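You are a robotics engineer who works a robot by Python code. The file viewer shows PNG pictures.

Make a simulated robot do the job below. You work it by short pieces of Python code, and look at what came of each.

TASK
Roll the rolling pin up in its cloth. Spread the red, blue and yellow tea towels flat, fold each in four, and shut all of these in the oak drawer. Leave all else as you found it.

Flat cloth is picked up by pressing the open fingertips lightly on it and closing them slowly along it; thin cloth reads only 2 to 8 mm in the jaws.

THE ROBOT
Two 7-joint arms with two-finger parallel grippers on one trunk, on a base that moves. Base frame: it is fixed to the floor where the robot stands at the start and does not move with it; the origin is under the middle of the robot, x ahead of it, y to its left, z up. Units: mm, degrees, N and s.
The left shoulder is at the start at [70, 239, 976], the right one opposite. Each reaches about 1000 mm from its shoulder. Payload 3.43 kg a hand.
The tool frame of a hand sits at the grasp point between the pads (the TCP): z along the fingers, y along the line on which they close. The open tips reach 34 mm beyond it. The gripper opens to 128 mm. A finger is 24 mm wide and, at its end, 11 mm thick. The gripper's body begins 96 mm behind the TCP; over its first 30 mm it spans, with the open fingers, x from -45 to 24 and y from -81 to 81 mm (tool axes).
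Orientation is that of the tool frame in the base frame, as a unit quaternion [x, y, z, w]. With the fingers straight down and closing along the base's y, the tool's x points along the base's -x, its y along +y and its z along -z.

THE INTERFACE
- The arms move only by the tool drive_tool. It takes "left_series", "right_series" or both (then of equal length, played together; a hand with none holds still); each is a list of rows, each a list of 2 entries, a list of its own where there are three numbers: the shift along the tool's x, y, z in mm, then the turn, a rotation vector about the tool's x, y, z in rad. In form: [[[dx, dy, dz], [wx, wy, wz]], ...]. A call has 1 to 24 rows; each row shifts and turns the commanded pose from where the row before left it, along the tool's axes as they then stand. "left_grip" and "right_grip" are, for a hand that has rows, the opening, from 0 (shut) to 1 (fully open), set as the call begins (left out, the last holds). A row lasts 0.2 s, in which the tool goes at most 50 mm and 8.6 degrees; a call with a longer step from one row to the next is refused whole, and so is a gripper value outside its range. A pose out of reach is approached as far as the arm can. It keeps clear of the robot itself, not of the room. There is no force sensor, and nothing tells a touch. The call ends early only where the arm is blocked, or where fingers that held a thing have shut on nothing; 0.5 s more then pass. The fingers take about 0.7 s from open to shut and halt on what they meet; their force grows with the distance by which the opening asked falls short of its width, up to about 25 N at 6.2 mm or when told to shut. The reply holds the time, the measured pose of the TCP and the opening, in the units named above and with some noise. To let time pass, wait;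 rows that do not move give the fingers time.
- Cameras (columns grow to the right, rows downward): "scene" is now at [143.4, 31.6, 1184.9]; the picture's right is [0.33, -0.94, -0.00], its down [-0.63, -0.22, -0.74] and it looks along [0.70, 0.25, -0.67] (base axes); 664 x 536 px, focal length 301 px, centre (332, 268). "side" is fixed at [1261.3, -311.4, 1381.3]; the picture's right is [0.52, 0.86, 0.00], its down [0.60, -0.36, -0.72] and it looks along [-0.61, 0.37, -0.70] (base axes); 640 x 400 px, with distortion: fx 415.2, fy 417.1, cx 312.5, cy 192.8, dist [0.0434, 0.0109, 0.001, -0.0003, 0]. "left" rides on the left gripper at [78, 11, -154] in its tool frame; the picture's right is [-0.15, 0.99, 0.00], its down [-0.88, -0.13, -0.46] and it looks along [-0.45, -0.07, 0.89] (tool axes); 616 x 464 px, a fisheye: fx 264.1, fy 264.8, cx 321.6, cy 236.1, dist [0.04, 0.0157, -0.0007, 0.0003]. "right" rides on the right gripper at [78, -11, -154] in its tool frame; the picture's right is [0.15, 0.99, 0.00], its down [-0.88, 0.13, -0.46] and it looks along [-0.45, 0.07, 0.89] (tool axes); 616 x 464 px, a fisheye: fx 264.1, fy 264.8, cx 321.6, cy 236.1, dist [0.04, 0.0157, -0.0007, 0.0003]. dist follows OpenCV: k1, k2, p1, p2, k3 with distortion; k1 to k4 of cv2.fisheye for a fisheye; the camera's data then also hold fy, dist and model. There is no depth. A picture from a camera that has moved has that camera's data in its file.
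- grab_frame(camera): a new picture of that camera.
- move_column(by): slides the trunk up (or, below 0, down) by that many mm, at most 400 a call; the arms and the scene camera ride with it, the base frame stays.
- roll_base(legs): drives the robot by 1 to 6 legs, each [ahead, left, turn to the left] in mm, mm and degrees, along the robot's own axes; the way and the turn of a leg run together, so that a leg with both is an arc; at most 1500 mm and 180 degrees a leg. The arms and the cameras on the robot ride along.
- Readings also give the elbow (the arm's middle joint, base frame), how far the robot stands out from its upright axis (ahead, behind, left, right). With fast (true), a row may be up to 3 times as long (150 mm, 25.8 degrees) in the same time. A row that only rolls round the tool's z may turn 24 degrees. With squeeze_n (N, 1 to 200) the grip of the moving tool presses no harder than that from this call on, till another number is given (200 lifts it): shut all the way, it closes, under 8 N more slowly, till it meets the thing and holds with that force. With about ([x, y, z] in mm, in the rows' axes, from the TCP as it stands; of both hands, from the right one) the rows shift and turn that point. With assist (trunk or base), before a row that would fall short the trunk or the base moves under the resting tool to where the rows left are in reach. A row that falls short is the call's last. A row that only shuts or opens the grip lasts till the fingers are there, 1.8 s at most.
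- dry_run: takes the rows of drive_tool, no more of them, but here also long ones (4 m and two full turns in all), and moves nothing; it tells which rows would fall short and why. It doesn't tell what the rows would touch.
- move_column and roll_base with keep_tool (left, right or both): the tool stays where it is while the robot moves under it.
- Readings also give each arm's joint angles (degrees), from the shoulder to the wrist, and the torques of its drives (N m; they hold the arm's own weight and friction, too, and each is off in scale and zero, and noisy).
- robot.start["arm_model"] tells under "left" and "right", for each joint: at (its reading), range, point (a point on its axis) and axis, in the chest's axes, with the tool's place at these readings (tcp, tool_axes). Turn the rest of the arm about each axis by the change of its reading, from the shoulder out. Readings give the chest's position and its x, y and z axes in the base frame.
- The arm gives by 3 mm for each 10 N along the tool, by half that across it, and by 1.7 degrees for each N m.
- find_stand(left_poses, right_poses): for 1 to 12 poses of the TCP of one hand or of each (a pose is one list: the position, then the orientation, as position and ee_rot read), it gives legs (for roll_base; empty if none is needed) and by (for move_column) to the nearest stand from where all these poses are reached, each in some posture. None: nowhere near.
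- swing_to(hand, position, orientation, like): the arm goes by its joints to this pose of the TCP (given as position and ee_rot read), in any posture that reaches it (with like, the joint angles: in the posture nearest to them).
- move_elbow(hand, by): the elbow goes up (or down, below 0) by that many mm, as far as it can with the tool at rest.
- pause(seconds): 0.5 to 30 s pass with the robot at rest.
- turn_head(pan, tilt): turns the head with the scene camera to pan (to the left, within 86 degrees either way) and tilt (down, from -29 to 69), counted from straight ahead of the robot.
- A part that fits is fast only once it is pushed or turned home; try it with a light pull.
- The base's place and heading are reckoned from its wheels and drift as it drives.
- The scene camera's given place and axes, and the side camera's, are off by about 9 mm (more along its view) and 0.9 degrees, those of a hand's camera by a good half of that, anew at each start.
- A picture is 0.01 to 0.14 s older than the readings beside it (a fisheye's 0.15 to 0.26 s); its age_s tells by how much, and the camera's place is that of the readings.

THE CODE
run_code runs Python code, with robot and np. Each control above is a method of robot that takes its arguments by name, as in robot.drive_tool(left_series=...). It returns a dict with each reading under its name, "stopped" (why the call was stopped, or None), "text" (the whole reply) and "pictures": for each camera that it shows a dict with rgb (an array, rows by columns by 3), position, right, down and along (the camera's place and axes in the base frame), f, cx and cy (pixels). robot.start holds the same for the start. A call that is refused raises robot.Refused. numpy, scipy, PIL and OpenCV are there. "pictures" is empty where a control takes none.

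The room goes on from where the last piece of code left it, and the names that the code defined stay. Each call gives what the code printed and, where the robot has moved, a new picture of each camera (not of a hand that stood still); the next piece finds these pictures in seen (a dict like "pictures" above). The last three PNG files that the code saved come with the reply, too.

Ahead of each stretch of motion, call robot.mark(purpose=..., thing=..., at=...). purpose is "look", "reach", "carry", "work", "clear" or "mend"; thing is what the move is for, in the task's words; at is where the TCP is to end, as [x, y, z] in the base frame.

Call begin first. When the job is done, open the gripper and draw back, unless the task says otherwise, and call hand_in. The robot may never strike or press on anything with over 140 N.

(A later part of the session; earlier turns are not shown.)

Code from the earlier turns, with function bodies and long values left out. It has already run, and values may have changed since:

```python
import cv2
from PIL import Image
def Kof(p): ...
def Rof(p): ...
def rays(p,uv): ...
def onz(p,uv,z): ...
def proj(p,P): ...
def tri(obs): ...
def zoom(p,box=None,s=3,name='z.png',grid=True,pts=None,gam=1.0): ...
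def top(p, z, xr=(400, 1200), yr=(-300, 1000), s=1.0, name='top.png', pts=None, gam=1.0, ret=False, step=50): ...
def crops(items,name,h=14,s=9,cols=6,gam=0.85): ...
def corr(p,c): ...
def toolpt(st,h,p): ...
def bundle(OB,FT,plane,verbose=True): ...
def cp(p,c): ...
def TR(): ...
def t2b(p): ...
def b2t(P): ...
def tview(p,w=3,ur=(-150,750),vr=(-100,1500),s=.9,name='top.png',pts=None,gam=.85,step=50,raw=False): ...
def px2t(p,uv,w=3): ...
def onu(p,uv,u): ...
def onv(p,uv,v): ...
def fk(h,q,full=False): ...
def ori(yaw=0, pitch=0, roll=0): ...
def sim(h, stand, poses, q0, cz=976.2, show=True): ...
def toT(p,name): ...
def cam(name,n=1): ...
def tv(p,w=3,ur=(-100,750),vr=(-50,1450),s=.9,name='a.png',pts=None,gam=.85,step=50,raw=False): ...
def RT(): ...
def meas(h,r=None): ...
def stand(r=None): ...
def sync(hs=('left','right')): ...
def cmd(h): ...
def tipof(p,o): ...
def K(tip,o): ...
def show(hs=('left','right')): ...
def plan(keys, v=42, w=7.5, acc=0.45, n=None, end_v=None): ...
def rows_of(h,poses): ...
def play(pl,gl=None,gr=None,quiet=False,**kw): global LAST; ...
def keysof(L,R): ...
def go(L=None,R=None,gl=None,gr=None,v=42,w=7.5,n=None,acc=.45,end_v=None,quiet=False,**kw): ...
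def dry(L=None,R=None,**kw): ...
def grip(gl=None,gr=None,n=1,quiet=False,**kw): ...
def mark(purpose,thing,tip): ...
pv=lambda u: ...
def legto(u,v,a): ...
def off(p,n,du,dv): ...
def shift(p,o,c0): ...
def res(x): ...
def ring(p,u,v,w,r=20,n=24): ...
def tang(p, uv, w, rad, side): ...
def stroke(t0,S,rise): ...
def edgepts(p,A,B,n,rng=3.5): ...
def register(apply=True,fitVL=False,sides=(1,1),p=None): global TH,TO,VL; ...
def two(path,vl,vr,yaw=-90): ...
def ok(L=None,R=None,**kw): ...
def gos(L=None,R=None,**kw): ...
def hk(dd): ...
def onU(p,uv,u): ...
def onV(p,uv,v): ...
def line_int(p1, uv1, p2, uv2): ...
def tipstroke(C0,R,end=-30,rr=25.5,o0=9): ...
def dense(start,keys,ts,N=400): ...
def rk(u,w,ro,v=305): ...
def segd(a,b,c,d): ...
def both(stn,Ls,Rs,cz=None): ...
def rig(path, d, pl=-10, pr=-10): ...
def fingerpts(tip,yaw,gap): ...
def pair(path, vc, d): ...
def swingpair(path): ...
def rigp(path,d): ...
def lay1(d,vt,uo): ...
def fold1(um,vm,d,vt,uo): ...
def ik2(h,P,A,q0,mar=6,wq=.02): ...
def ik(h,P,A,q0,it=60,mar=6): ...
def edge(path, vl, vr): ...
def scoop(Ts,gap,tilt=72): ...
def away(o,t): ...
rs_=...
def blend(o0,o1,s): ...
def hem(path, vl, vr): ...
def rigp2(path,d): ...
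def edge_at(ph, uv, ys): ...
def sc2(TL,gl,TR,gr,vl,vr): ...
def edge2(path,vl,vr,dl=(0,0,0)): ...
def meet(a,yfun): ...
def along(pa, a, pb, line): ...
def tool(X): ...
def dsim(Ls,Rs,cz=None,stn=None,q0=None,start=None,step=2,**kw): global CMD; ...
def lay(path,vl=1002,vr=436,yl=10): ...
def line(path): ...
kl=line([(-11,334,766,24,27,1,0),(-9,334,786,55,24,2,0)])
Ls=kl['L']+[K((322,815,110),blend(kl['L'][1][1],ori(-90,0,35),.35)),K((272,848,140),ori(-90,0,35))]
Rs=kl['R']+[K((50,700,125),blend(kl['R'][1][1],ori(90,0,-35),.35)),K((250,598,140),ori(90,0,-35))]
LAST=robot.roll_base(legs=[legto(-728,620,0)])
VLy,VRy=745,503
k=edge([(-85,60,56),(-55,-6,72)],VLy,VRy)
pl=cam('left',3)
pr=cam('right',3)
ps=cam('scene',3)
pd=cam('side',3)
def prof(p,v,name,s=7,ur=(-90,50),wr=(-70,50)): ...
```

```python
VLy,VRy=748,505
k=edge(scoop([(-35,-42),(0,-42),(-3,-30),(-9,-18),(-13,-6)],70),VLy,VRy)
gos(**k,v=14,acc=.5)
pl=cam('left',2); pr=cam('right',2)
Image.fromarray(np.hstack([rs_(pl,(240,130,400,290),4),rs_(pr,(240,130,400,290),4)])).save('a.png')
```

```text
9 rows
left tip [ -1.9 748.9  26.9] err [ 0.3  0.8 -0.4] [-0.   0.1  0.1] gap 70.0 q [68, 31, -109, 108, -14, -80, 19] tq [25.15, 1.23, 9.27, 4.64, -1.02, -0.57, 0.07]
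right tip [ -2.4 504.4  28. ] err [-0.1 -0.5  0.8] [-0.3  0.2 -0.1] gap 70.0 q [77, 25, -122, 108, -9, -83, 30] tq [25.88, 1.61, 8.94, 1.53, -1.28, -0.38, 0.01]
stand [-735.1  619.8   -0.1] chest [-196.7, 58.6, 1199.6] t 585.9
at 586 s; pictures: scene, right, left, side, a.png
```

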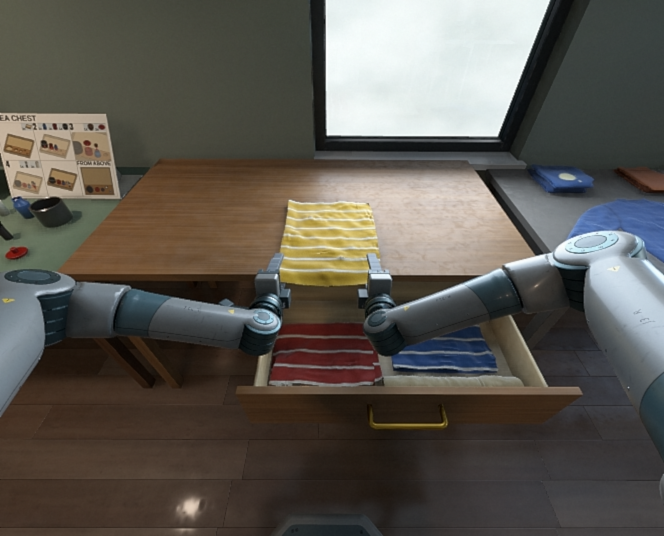

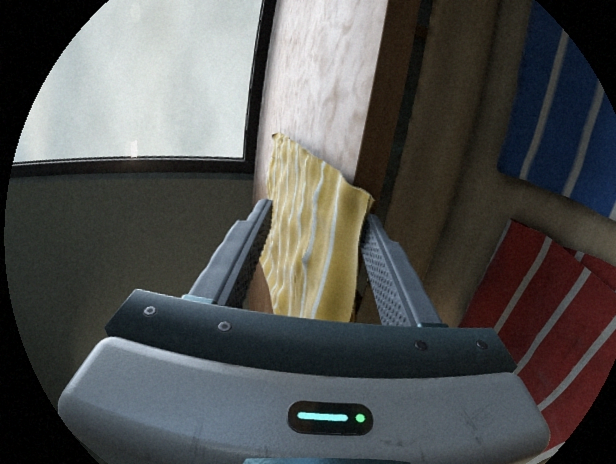

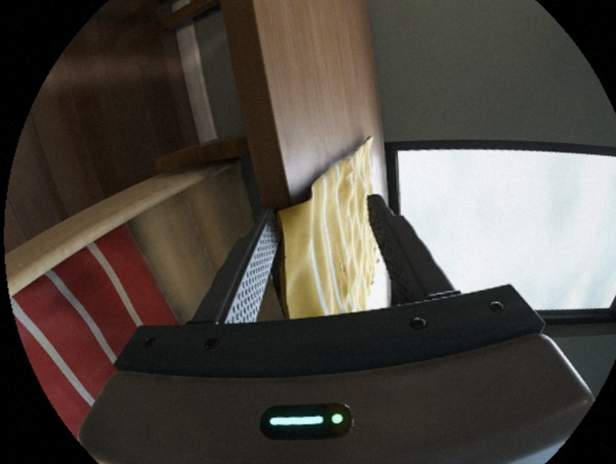

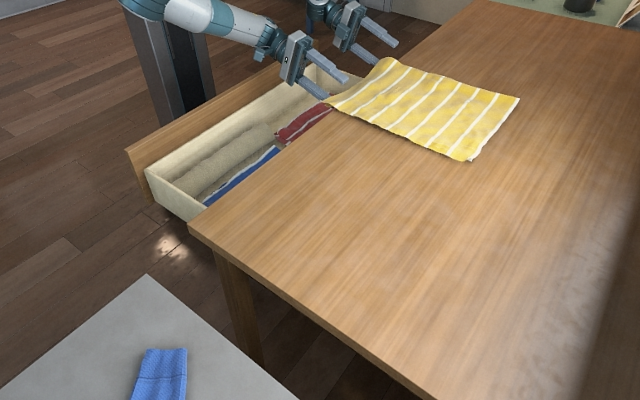

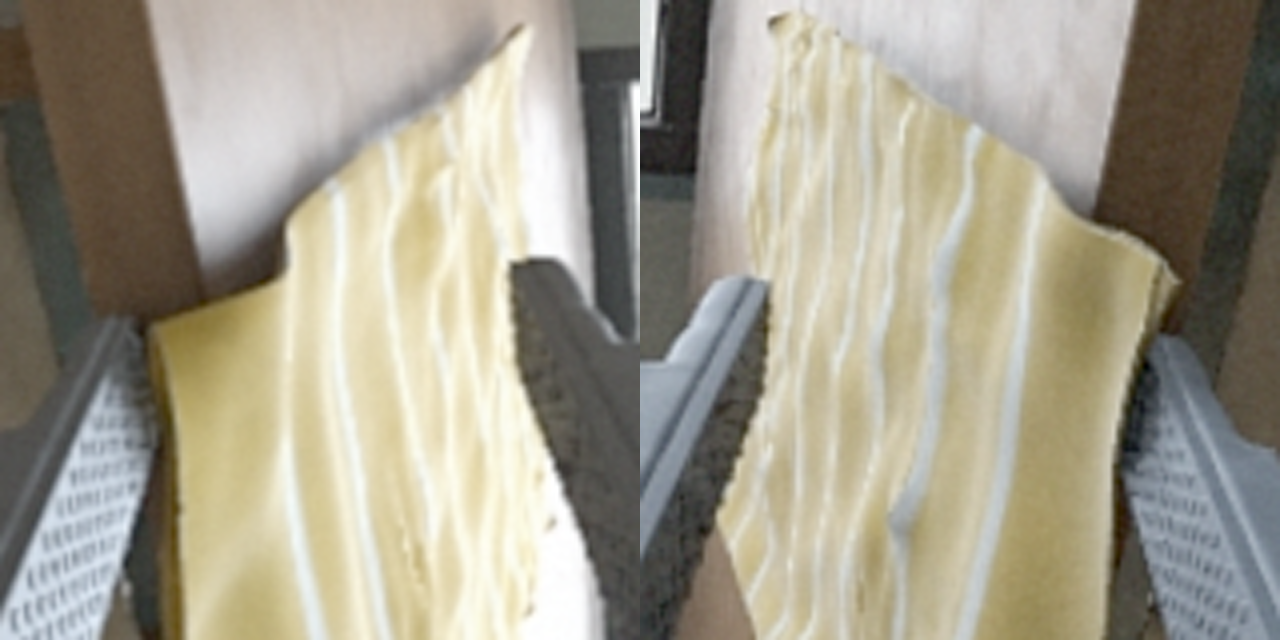

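```python
ps=cam('scene',5); pd=cam('side',5); pl=cam('left',3); pr=cam('right',3)
zoom(pd,(305,35,425,125),9,'a.png')
def padpts(h):
    P,O=meas(h); tip=tipof(P,O); sg=-1 if h=='left' else 1
    return np.array([tip+O.apply([x,sg*35,z]) for x in(-12,12) for z in(0,-10,-20,-30)])
zoom(pl,(255,185,325,275),10,'b.png',pts=proj(pl,padpts('left')),gam=1.2)
zoom(pr,(325,175,395,265),10,'c.png',pts=proj(pr,padpts('right')),gam=1.2)
print(padpts('left').round(0))
```

```text
[[-13. 737.  -6.]
 [-22. 737.  -3.]
 [-32. 737.  -0.]
 [-41. 737.   3.]
 [-13. 761.  -6.]
 [-22. 761.  -3.]
 [-32. 761.  -0.]
 [-41. 761.   3.]]
at 586 s; pictures: a.png, b.png, c.png
```

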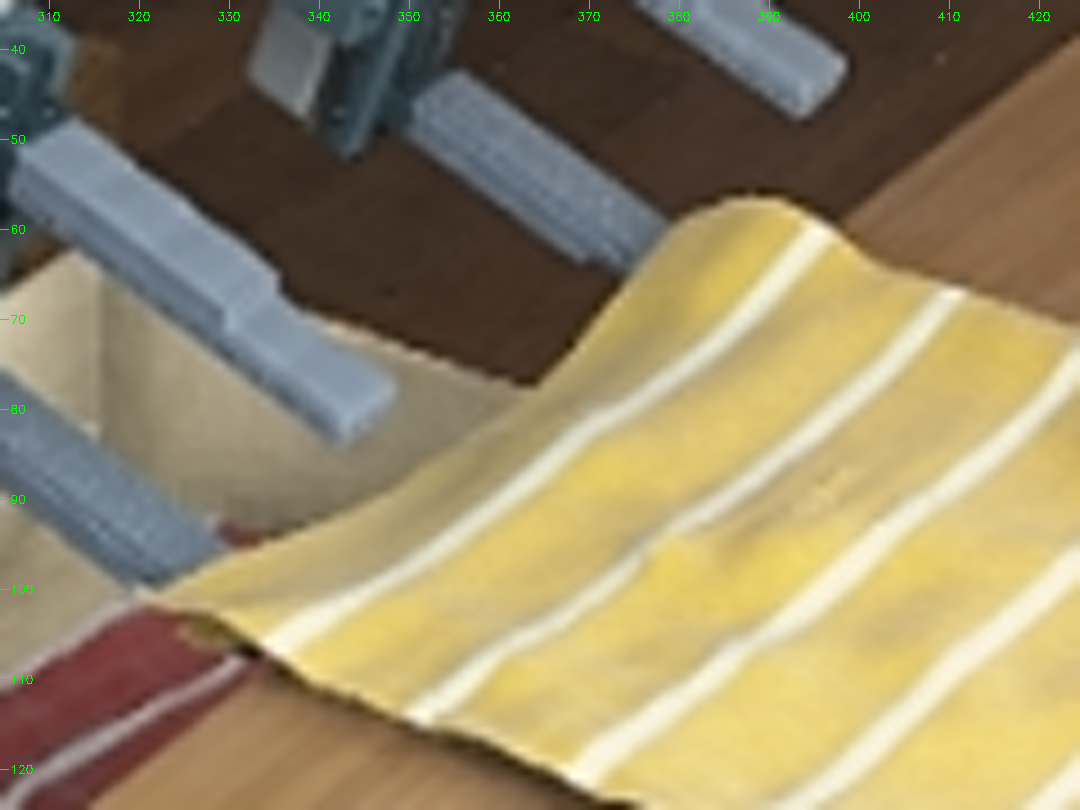

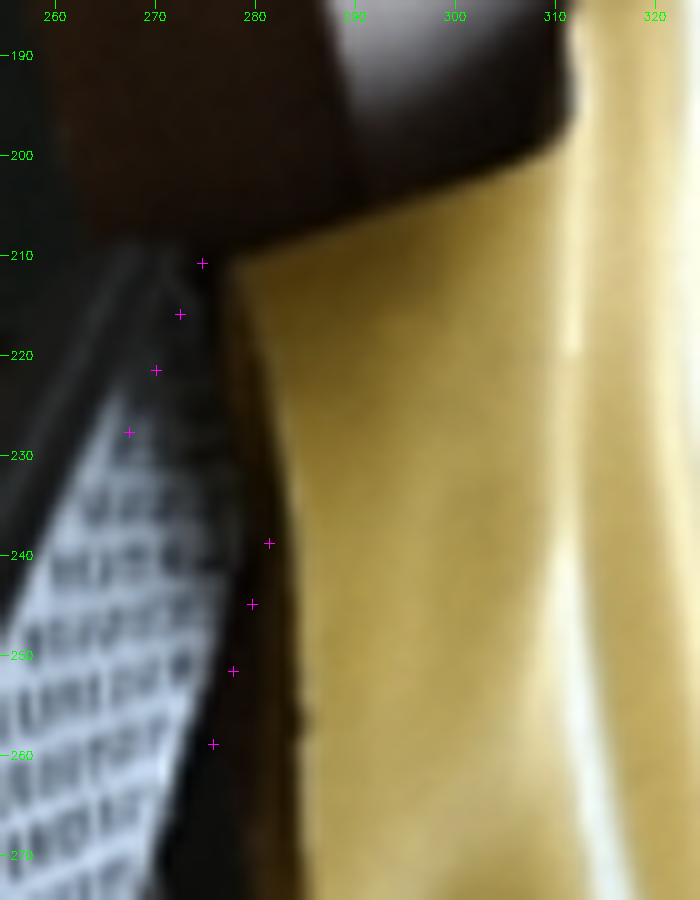

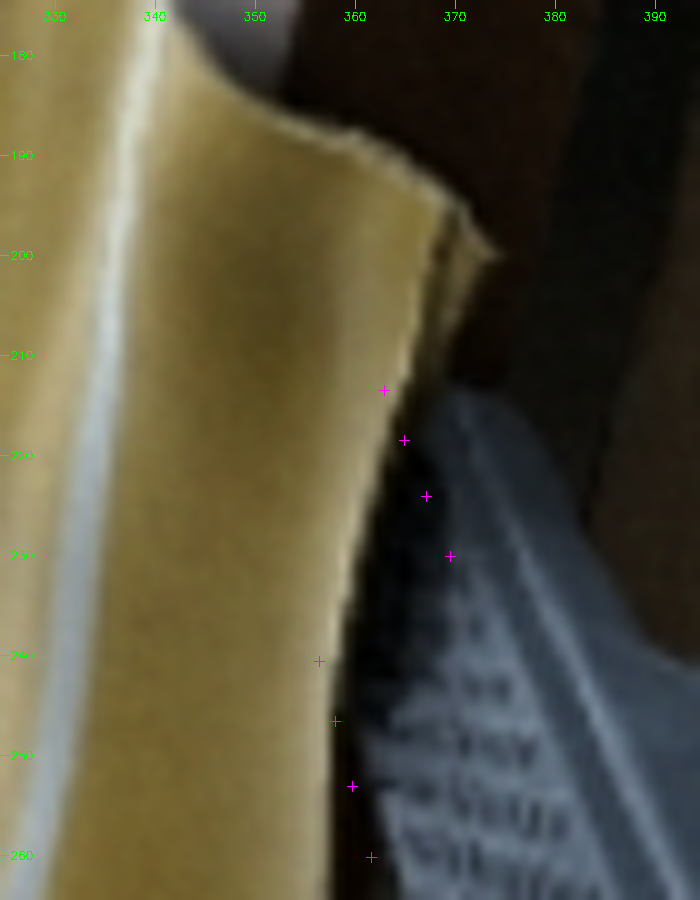

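```python
k=edge(scoop([(-22,1)],70),VLy,VRy)
gos(L=k['L'],v=8)
pd=cam('side',4); pl=cam('left',3)
zoom(pd,(345,35,425,95),11,'a.png')
zoom(pl,(255,185,325,275),10,'b.png',pts=proj(pl,padpts('left')),gam=1.1)
```

```text
3 rows
left tip [-10.8 749.   34.6] err [0.4 1.  0.3] [-0.   0.1  0.1] gap 69.7 q [68, 32, -109, 110, -14, -82, 18] tq [25.13, 0.83, 9.21, 4.82, -0.95, -0.44, 0.03]
stand [-735.1  619.8   -0.1] chest [-196.8, 58.6, 1199.6] t 586.9
at 587 s; pictures: scene, left, side, a.png, b.png
```

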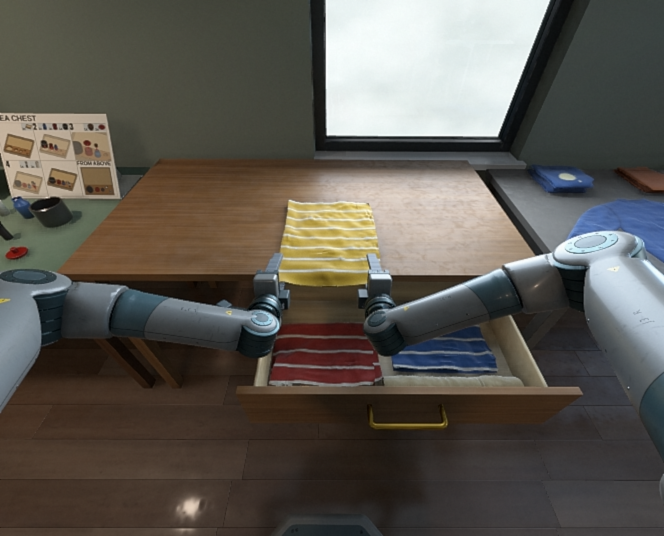

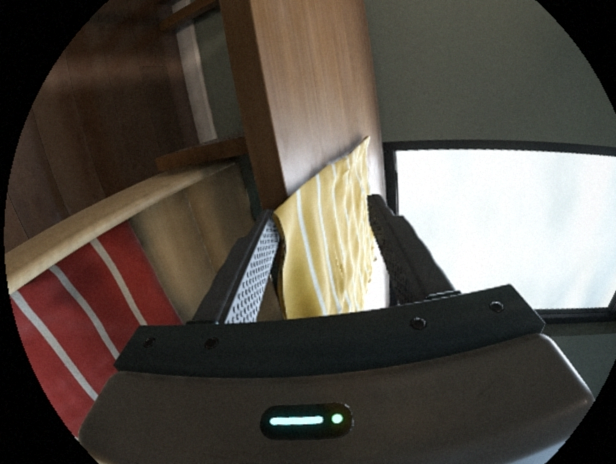

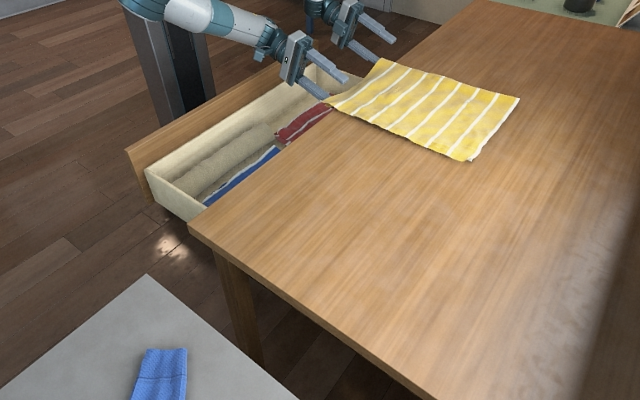

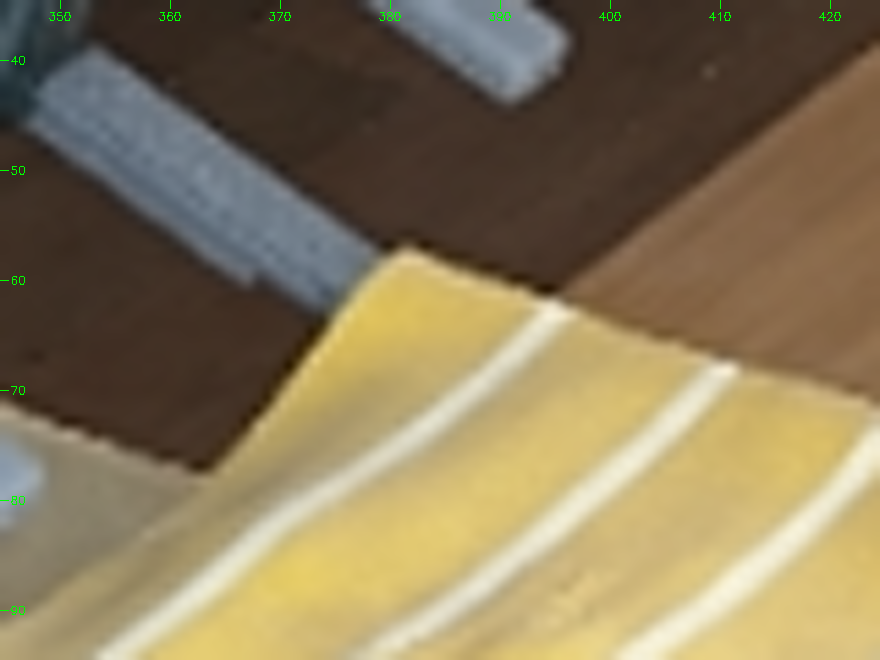

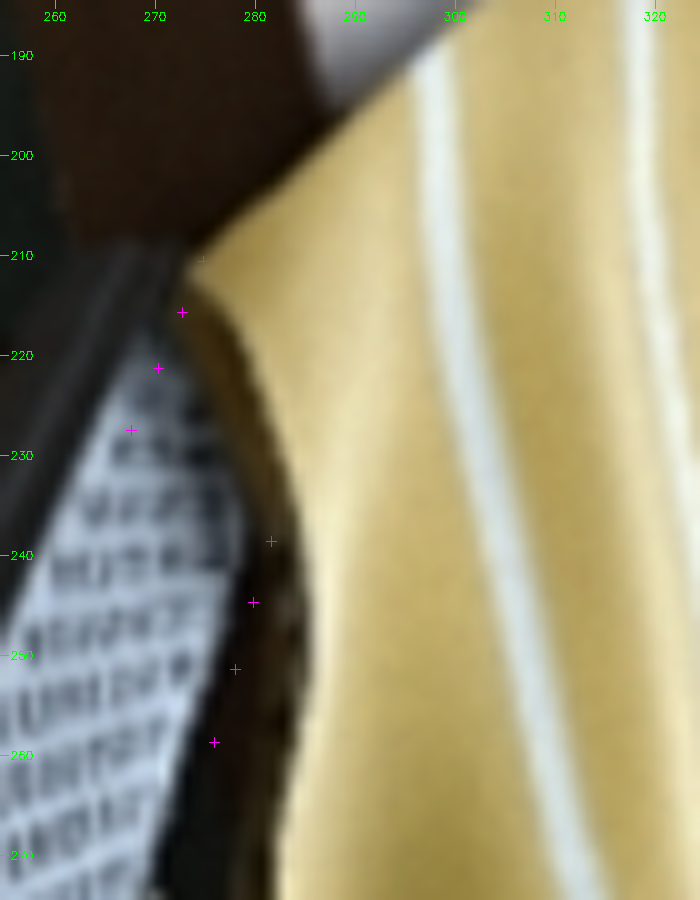

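```python
k=edge(scoop([(-4,5)],16),VLy,VRy)
gos(**k,gl=16,gr=16,v=16,n=2,acc=1)
pl=cam('left',2); pr=cam('right',2); pd=cam('side',3)
def padpts(h):
    P,O=meas(h); tip=tipof(P,O); sg=-1 if h=='left' else 1; g=LAST[h+'_finger_gap']/2
    return np.array([tip+O.apply([x,sg*g,z]) for x in(-12,12) for z in(0,-10,-20,-30)])
zoom(pl,(285,175,355,265),8,'t1.png',pts=proj(pl,padpts('left')),gam=1.); zoom(pr,(285,175,355,265),8,'t2.png',pts=proj(pr,padpts('right')),gam=1.)
Image.fromarray(np.hstack([np.array(Image.open('t1.png')),np.array(Image.open('t2.png'))])).save('b.png')
zoom(pd,(305,35,425,125),9,'a.png'); Image.open('b.png').save('b.png')
```

```text
2 rows
left tip [ -1.7 749.2  12.8] err [-0.1  1.2  0.3] [-0.1  0.2  0. ] gap 16.2 q [67, 31, -110, 106, -15, -79, 20] tq [25.61, -0.3, 8.87, 4.6, -0.87, -0.39, 0.06]
right tip [ -2.1 505.   13.2] err [-0.6 -0.   0.5] [ 0.2 -0.1 -0. ] gap 16.2 q [76, 25, -122, 106, -10, -82, 31] tq [25.94, 1.7, 8.83, 1.34, -1.06, -0.16, -0.11]
stand [-735.1  619.8   -0.1] chest [-196.8, 58.6, 1200.7] t 587.9
at 588 s; pictures: scene, right, left, side, t2.png, a.png, b.png
```

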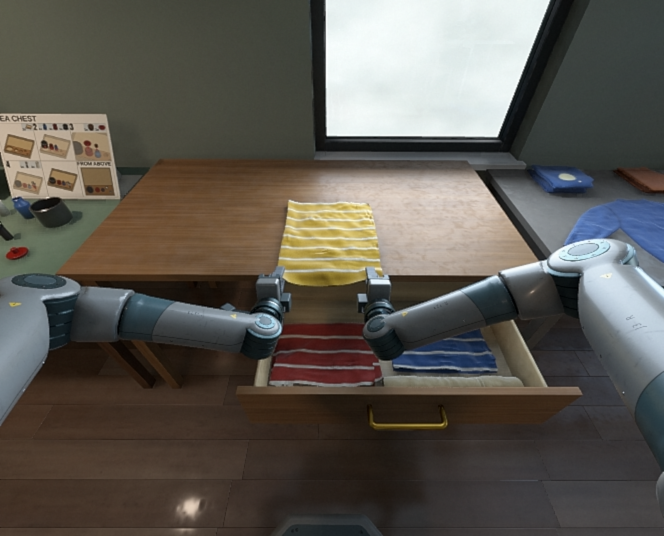

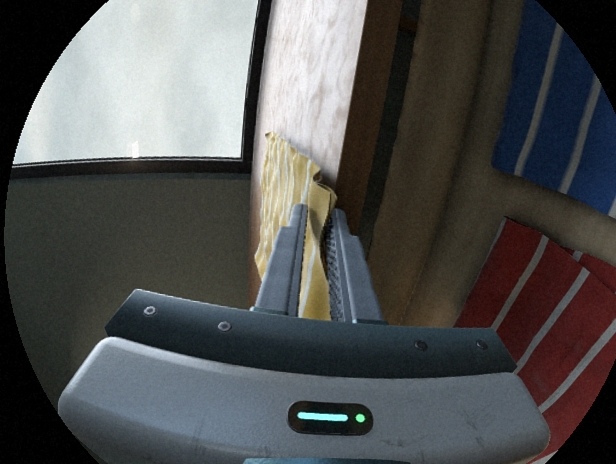

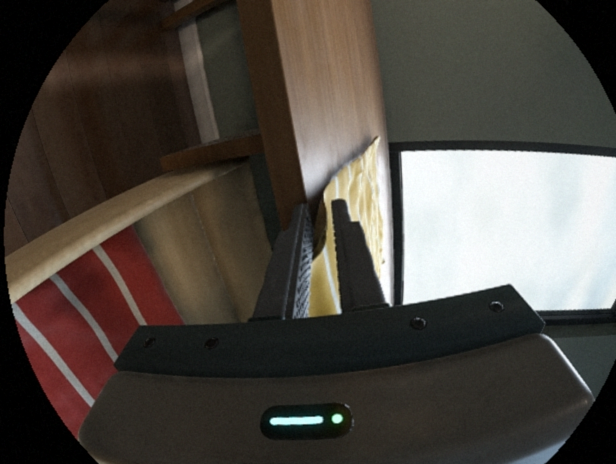

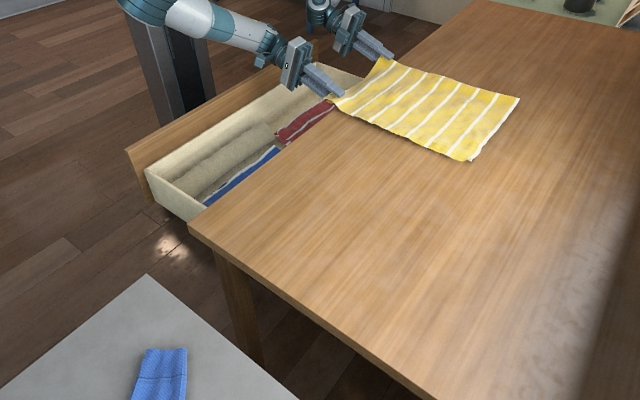

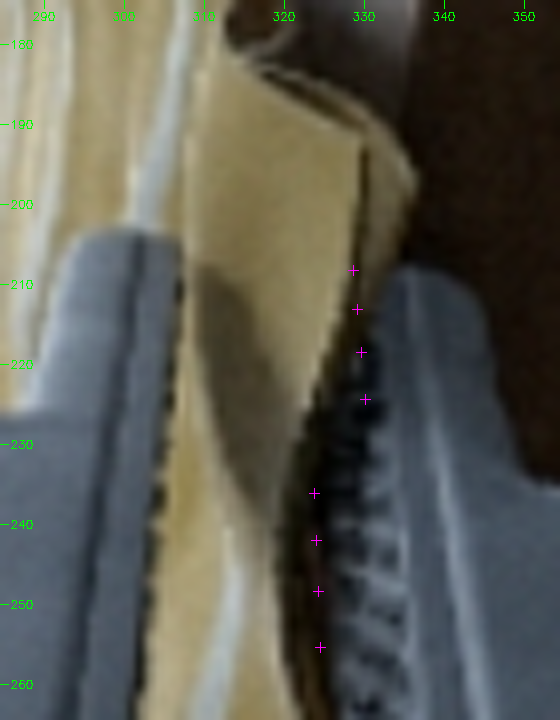

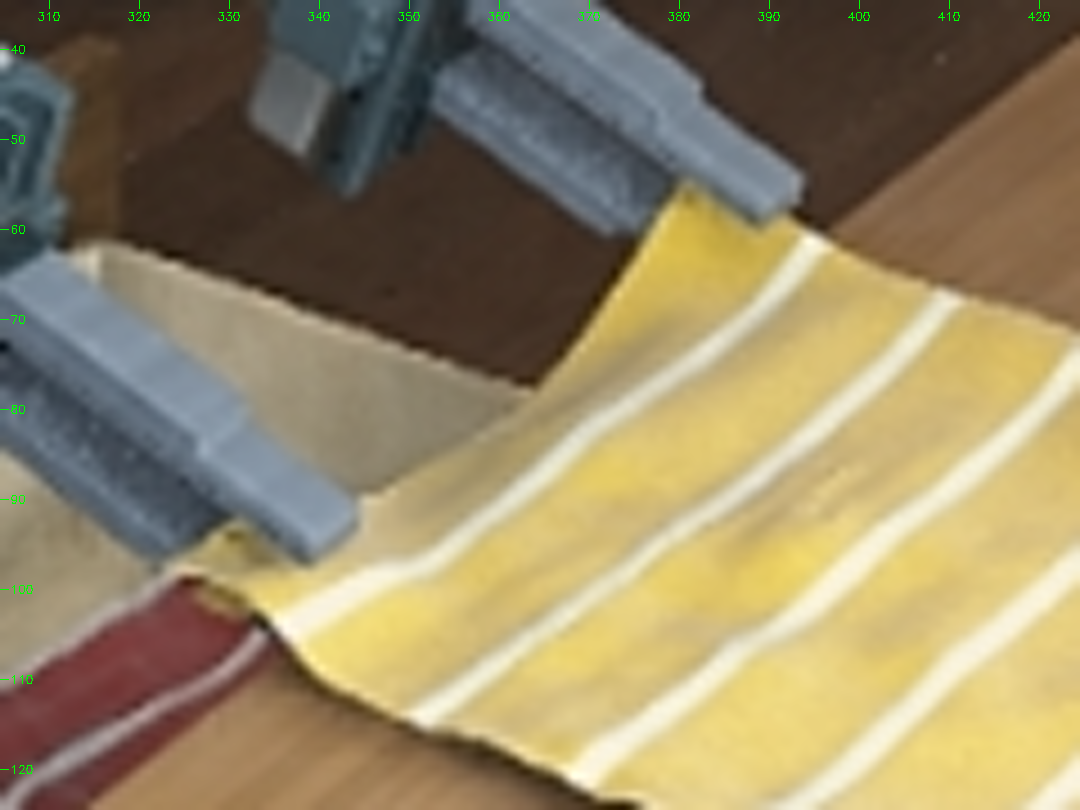

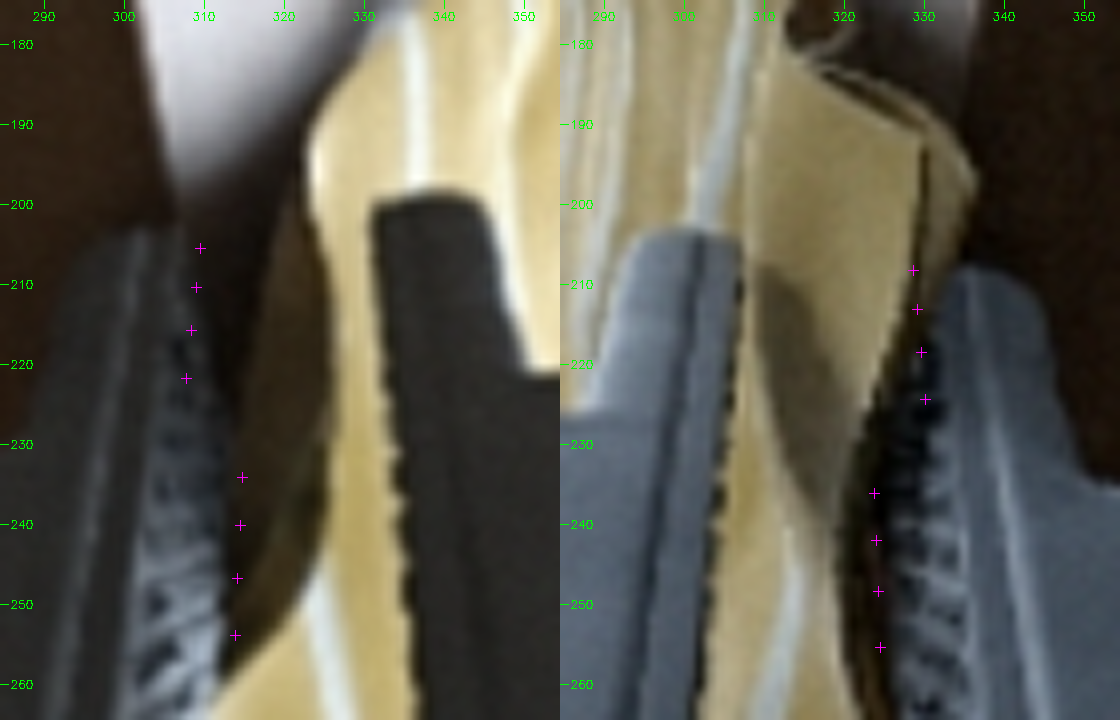

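```python
k=edge([(-4,10,72)],VLy,VRy)
gos(**k,gl=0,gr=0,squeeze_n=24,v=10,n=1,acc=1,quiet=True)
grip(gl=0,gr=0)
pl=cam('left',2); pr=cam('right',2); pd=cam('side',3)
zoom(pl,(285,165,355,265),8,'t1.png',gam=1.); zoom(pr,(285,165,355,265),8,'t2.png',gam=1.)
Image.fromarray(np.hstack([np.array(Image.open('t1.png')),np.array(Image.open('t2.png'))])).save('b.png')
zoom(pd,(305,35,425,125),9,'a.png'); Image.open('b.png').save('b.png')
```

```text
1 rows
left tip [ -3.8 749.1   9.8] err [ 0.1  1.1 -0.4] [-0.2 -0.4  0. ] gap 2.8 q [66, 30, -110, 106, -16, -80, 21] tq [25.16, 0.42, 8.98, 4.63, -0.9, -0.44, -0.01]
right tip [ -4.3 504.6   9.6] err [-0.3 -0.3 -0.4] [ 0.1 -0.  -0.1] gap 2.8 q [75, 25, -122, 106, -11, -83, 31] tq [26.17, 1.34, 8.25, 1.75, -1.08, -0.28, -0.02]
stand [-735.1  619.8   -0.1] chest [-196.7, 58.6, 1200.7] t 589.0
at 589 s; pictures: scene, right, left, side, t2.png, a.png, b.png
```

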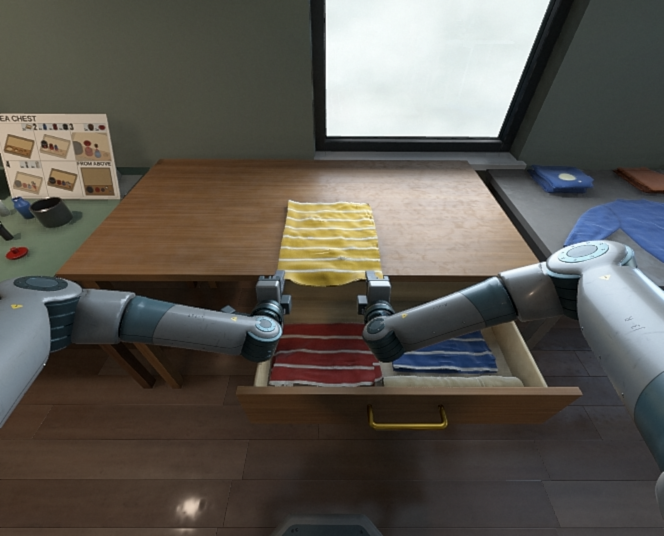

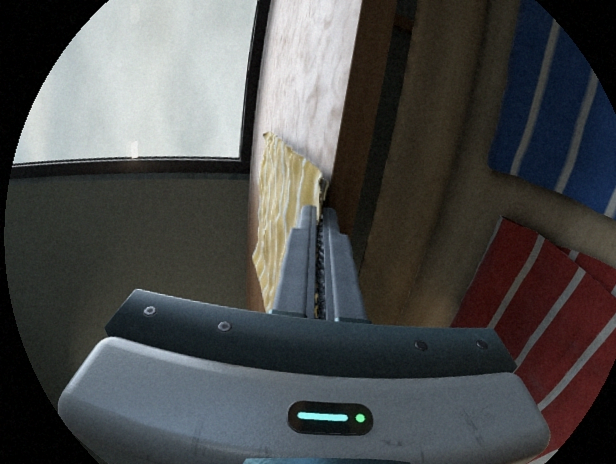

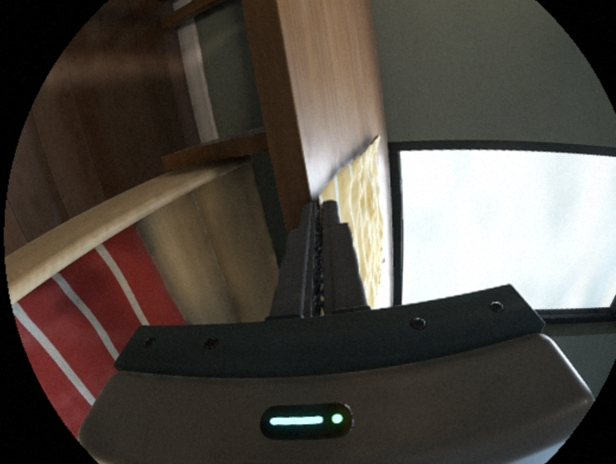

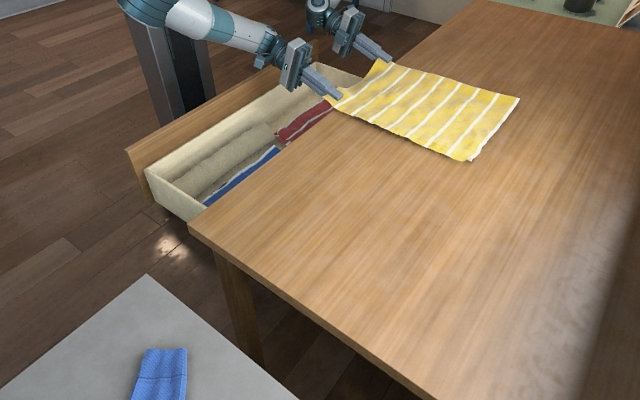

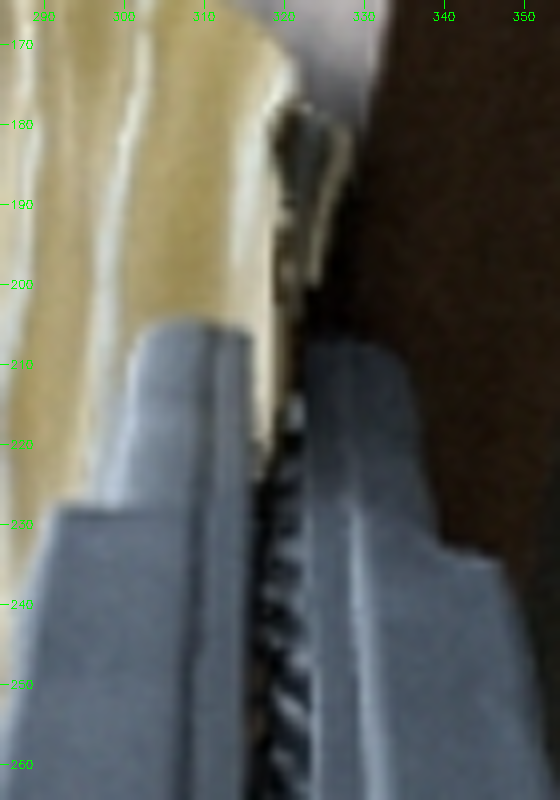

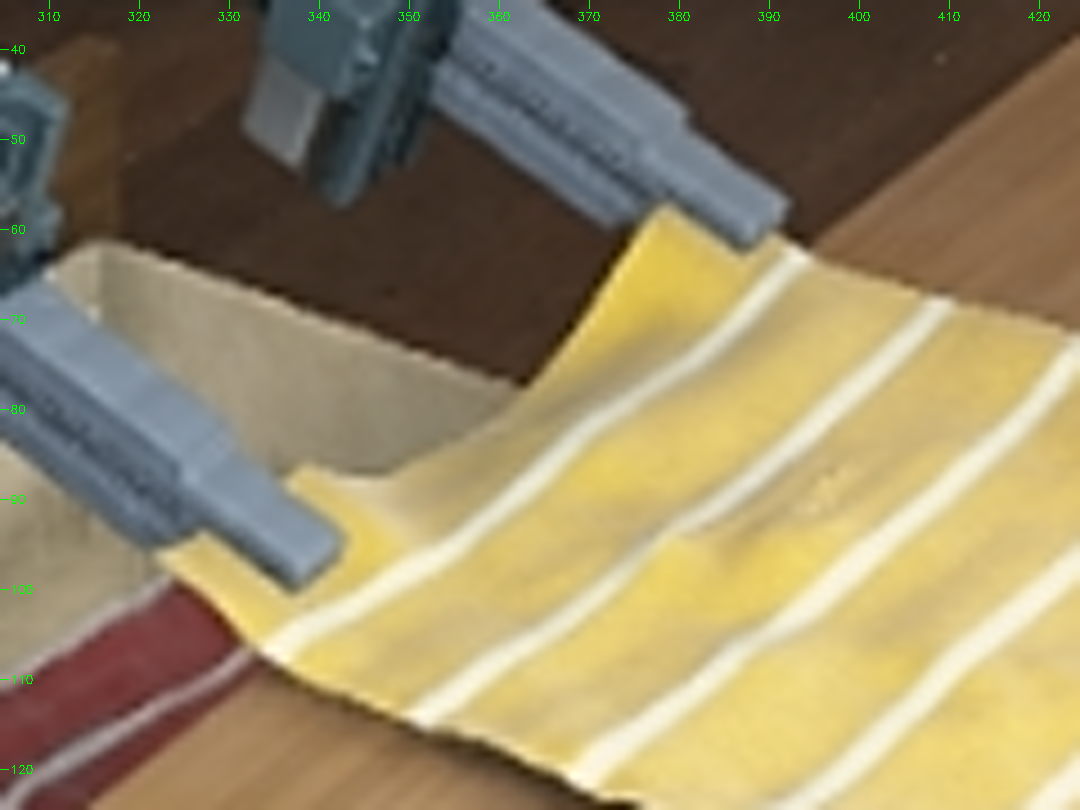

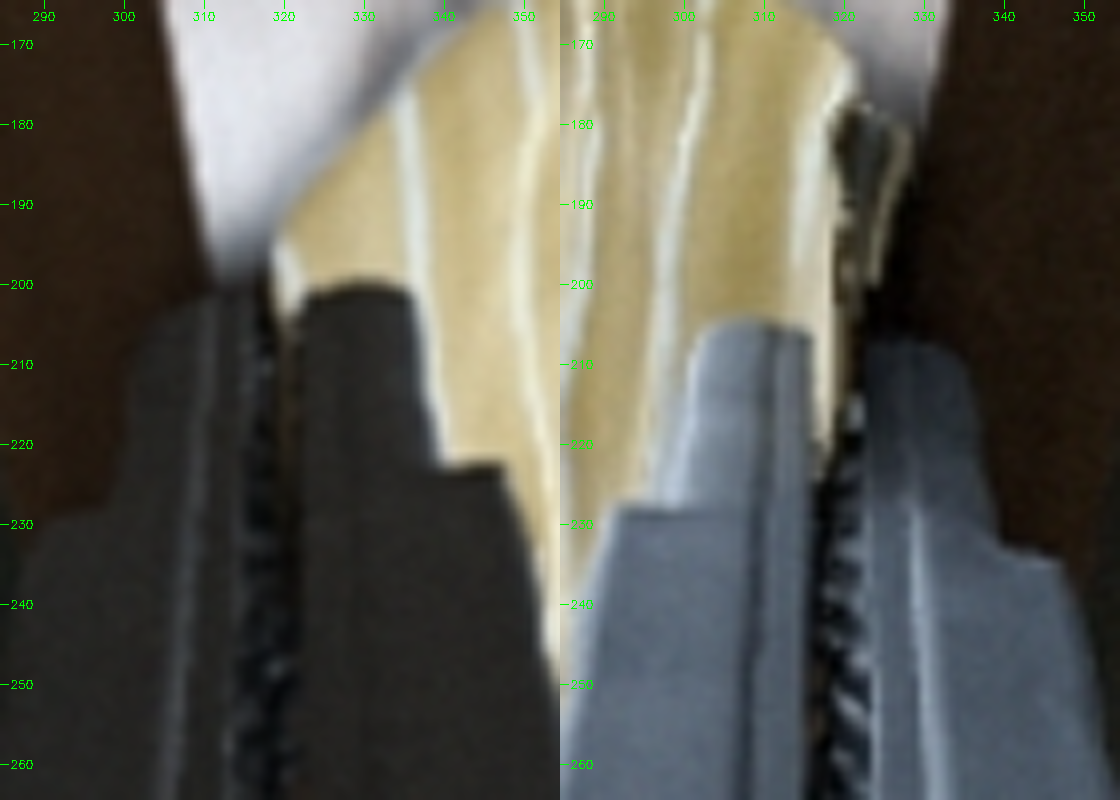

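```python
mark('carry','yellow tea towel',(-235,756,200))
k1=edge([(15,70,66),(45,230,50),(45,385,35)],VLy,VRy)
VL2,VR2=VLy+8,VRy+8
k2=edge([(-60,392,27),(-170,330,17),(-235,205,10)],VL2,VR2)
Ls=k1['L']+k2['L']; Rs=k1['R']+k2['R']
q1,s1=dsim(Ls,Rs,v=36,step=4)
gos(L=Ls,R=Rs,v=34,gl=0,gr=0,acc=.3,end_v=.2)
LAST=robot.pause(seconds=1.2); sync()
ps=cam('scene',1); pd=cam('side',1); pl=cam('left',1); pr=cam('right',1)
zoom(ps,(200,220,460,430),4,'a.png',gam=.7); zoom(pd,(200,0,400,200),5,'b.png')
```

```text
0 [  1. 748.  24.] [  68.   31. -109.  107.  -12.  -78.   19.] 0 | [  1. 505.  24.] [  77.   25. -121.  106.   -7.  -81.   29.] 0 sep 243 d 243
4 [ 35. 748. 151.] [  85.   33. -102.  110.   22.  -74.    4.] 0 | [ 35. 505. 151.] [  95.   28. -114.  110.   24.  -71.   15.] 0 sep 243 d 243
8 [ 46. 748. 285.] [100.  32. -93. 102.  55. -76. -14.] 0 | [ 46. 505. 285.] [ 109.   28. -107.  102.   60.  -68.   -7.] 0 sep 243 d 243
12 [ 10. 751. 390.] [110.  28. -87.  91.  80. -88. -28.] 0 | [ 10. 508. 390.] [118.  26. -99.  90.  87. -79. -25.] 0 sep 243 d 243
16 [-131.  756.  363.] [111.  34. -84. 110.  93. -95. -14.] 0 | [-131.  513.  363.] [121.  30. -97. 109.  98. -85. -12.] 0 sep 243 d 243
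20 [-221.  756.  251.] [104.  37. -88. 126.  93. -92.  -1.] 0 | [-221.  513.  251.] [ 115.   32. -101.  124.   97.  -81.    0.] 0 sep 243 d 243
22 [-235.  756.  205.] [100.  37. -90. 128.  90. -90.   1.] 0 | [-235.  513.  205.] [ 111.   32. -103.  126.   93.  -79.    3.] 0 sep 243 d 243
26 rows
left tip [-236.2  757.4  204.8] err [-1.3  1.4 -0.2] [ 0.  -0.1  0.1] gap 2.8 q [102, 38, -91, 129, 90, -89, 2] tq [22.57, -2.68, 8.91, 0.22, -0.3, 0.01, 0.06]
right tip [-235.5  513.1  206.1] err [-0.6  0.1  1.1] [ 0.  -0.1 -0.1] gap 2.8 q [114, 32, -106, 128, 94, -76, 4] tq [22.75, -1.23, 9.45, -2.4, -0.44, 0.38, 0.0]
stand [-735.   619.9   -0.1] chest [-196.9, 58.7, 1200.3] t 595.9
at 597 s; pictures: scene, right, left, side, a.png, b.png
```

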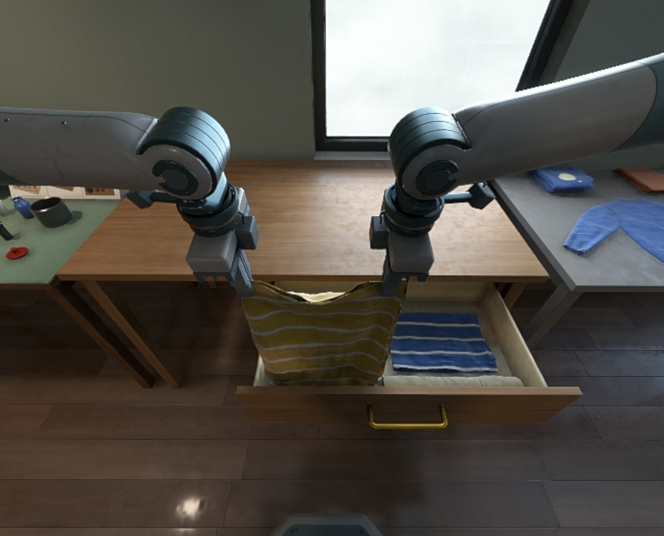

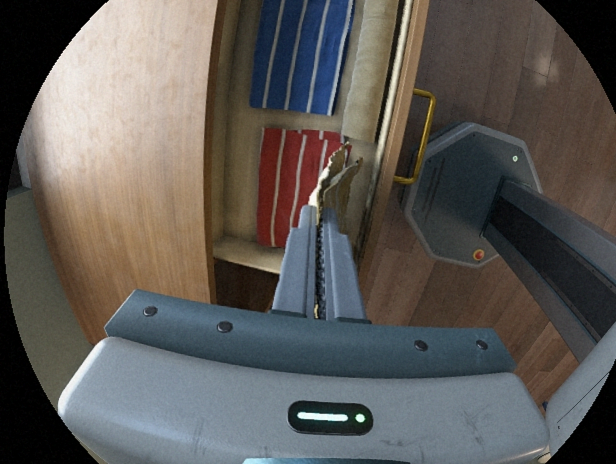

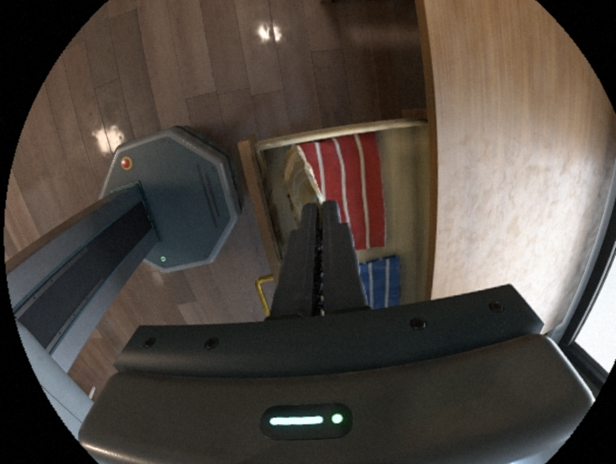

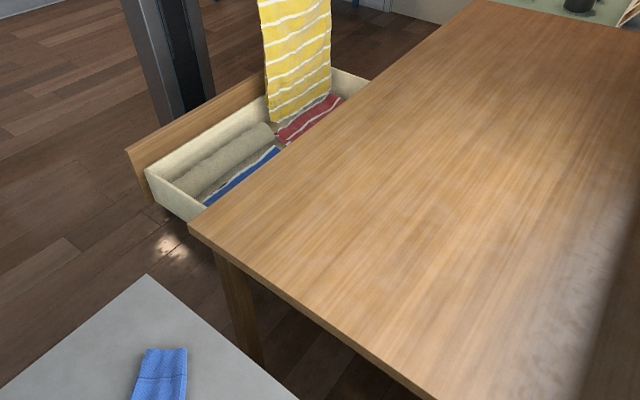

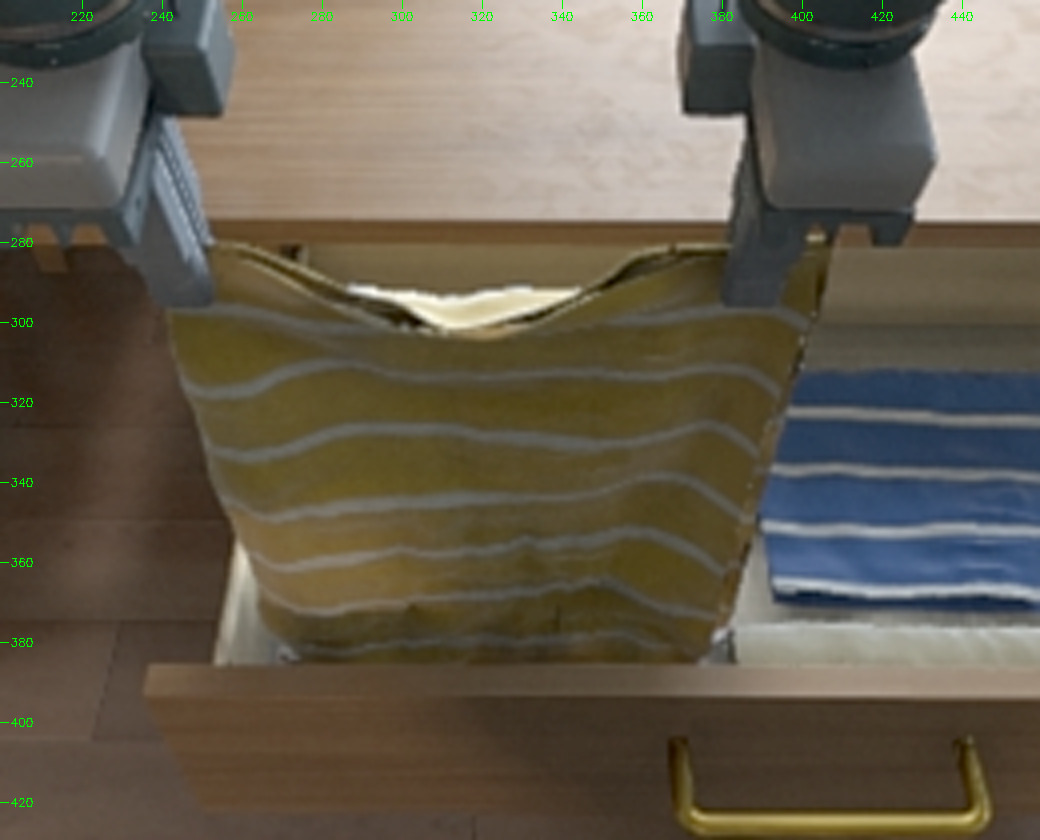

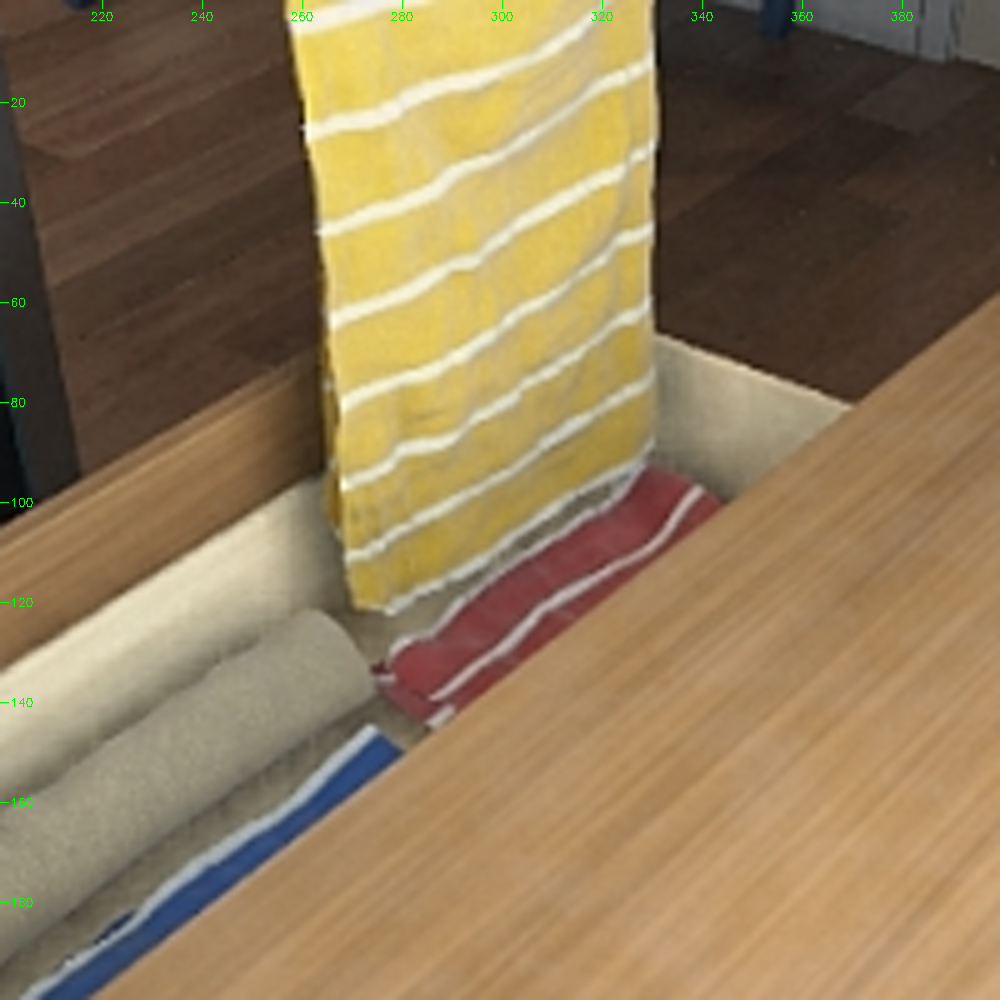

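```python
pd=cam('side',1); pl=cam('left',1); pr=cam('right',1)
zoom(pr,(300,120,380,230),8,'a.png',gam=.8); zoom(pl,(265,125,345,215),8,'b.png',gam=.8)
print(tri([(pd,(272,121)),(pr,(348,143))]), tri([(pd,(330.5,88)),(pl,(297,146))]), tri([(pd,(265,104)),(pr,(362,160))]))
print('red',tri([(pd,(329,93)),(pl,(299,144))]))
```

```text
(array([-229.6,  484.1, -140.7]), array([1.1, 1.1])) (array([-219.4,  772.3, -162.4]), array([0.3, 0.3])) (array([-265.8,  503.8, -105.3]), array([3.1, 3.1]))
red (array([-217.5,  770.8, -180.3]), array([4.9, 4.9]))
at 597 s; pictures: a.png, b.png
```

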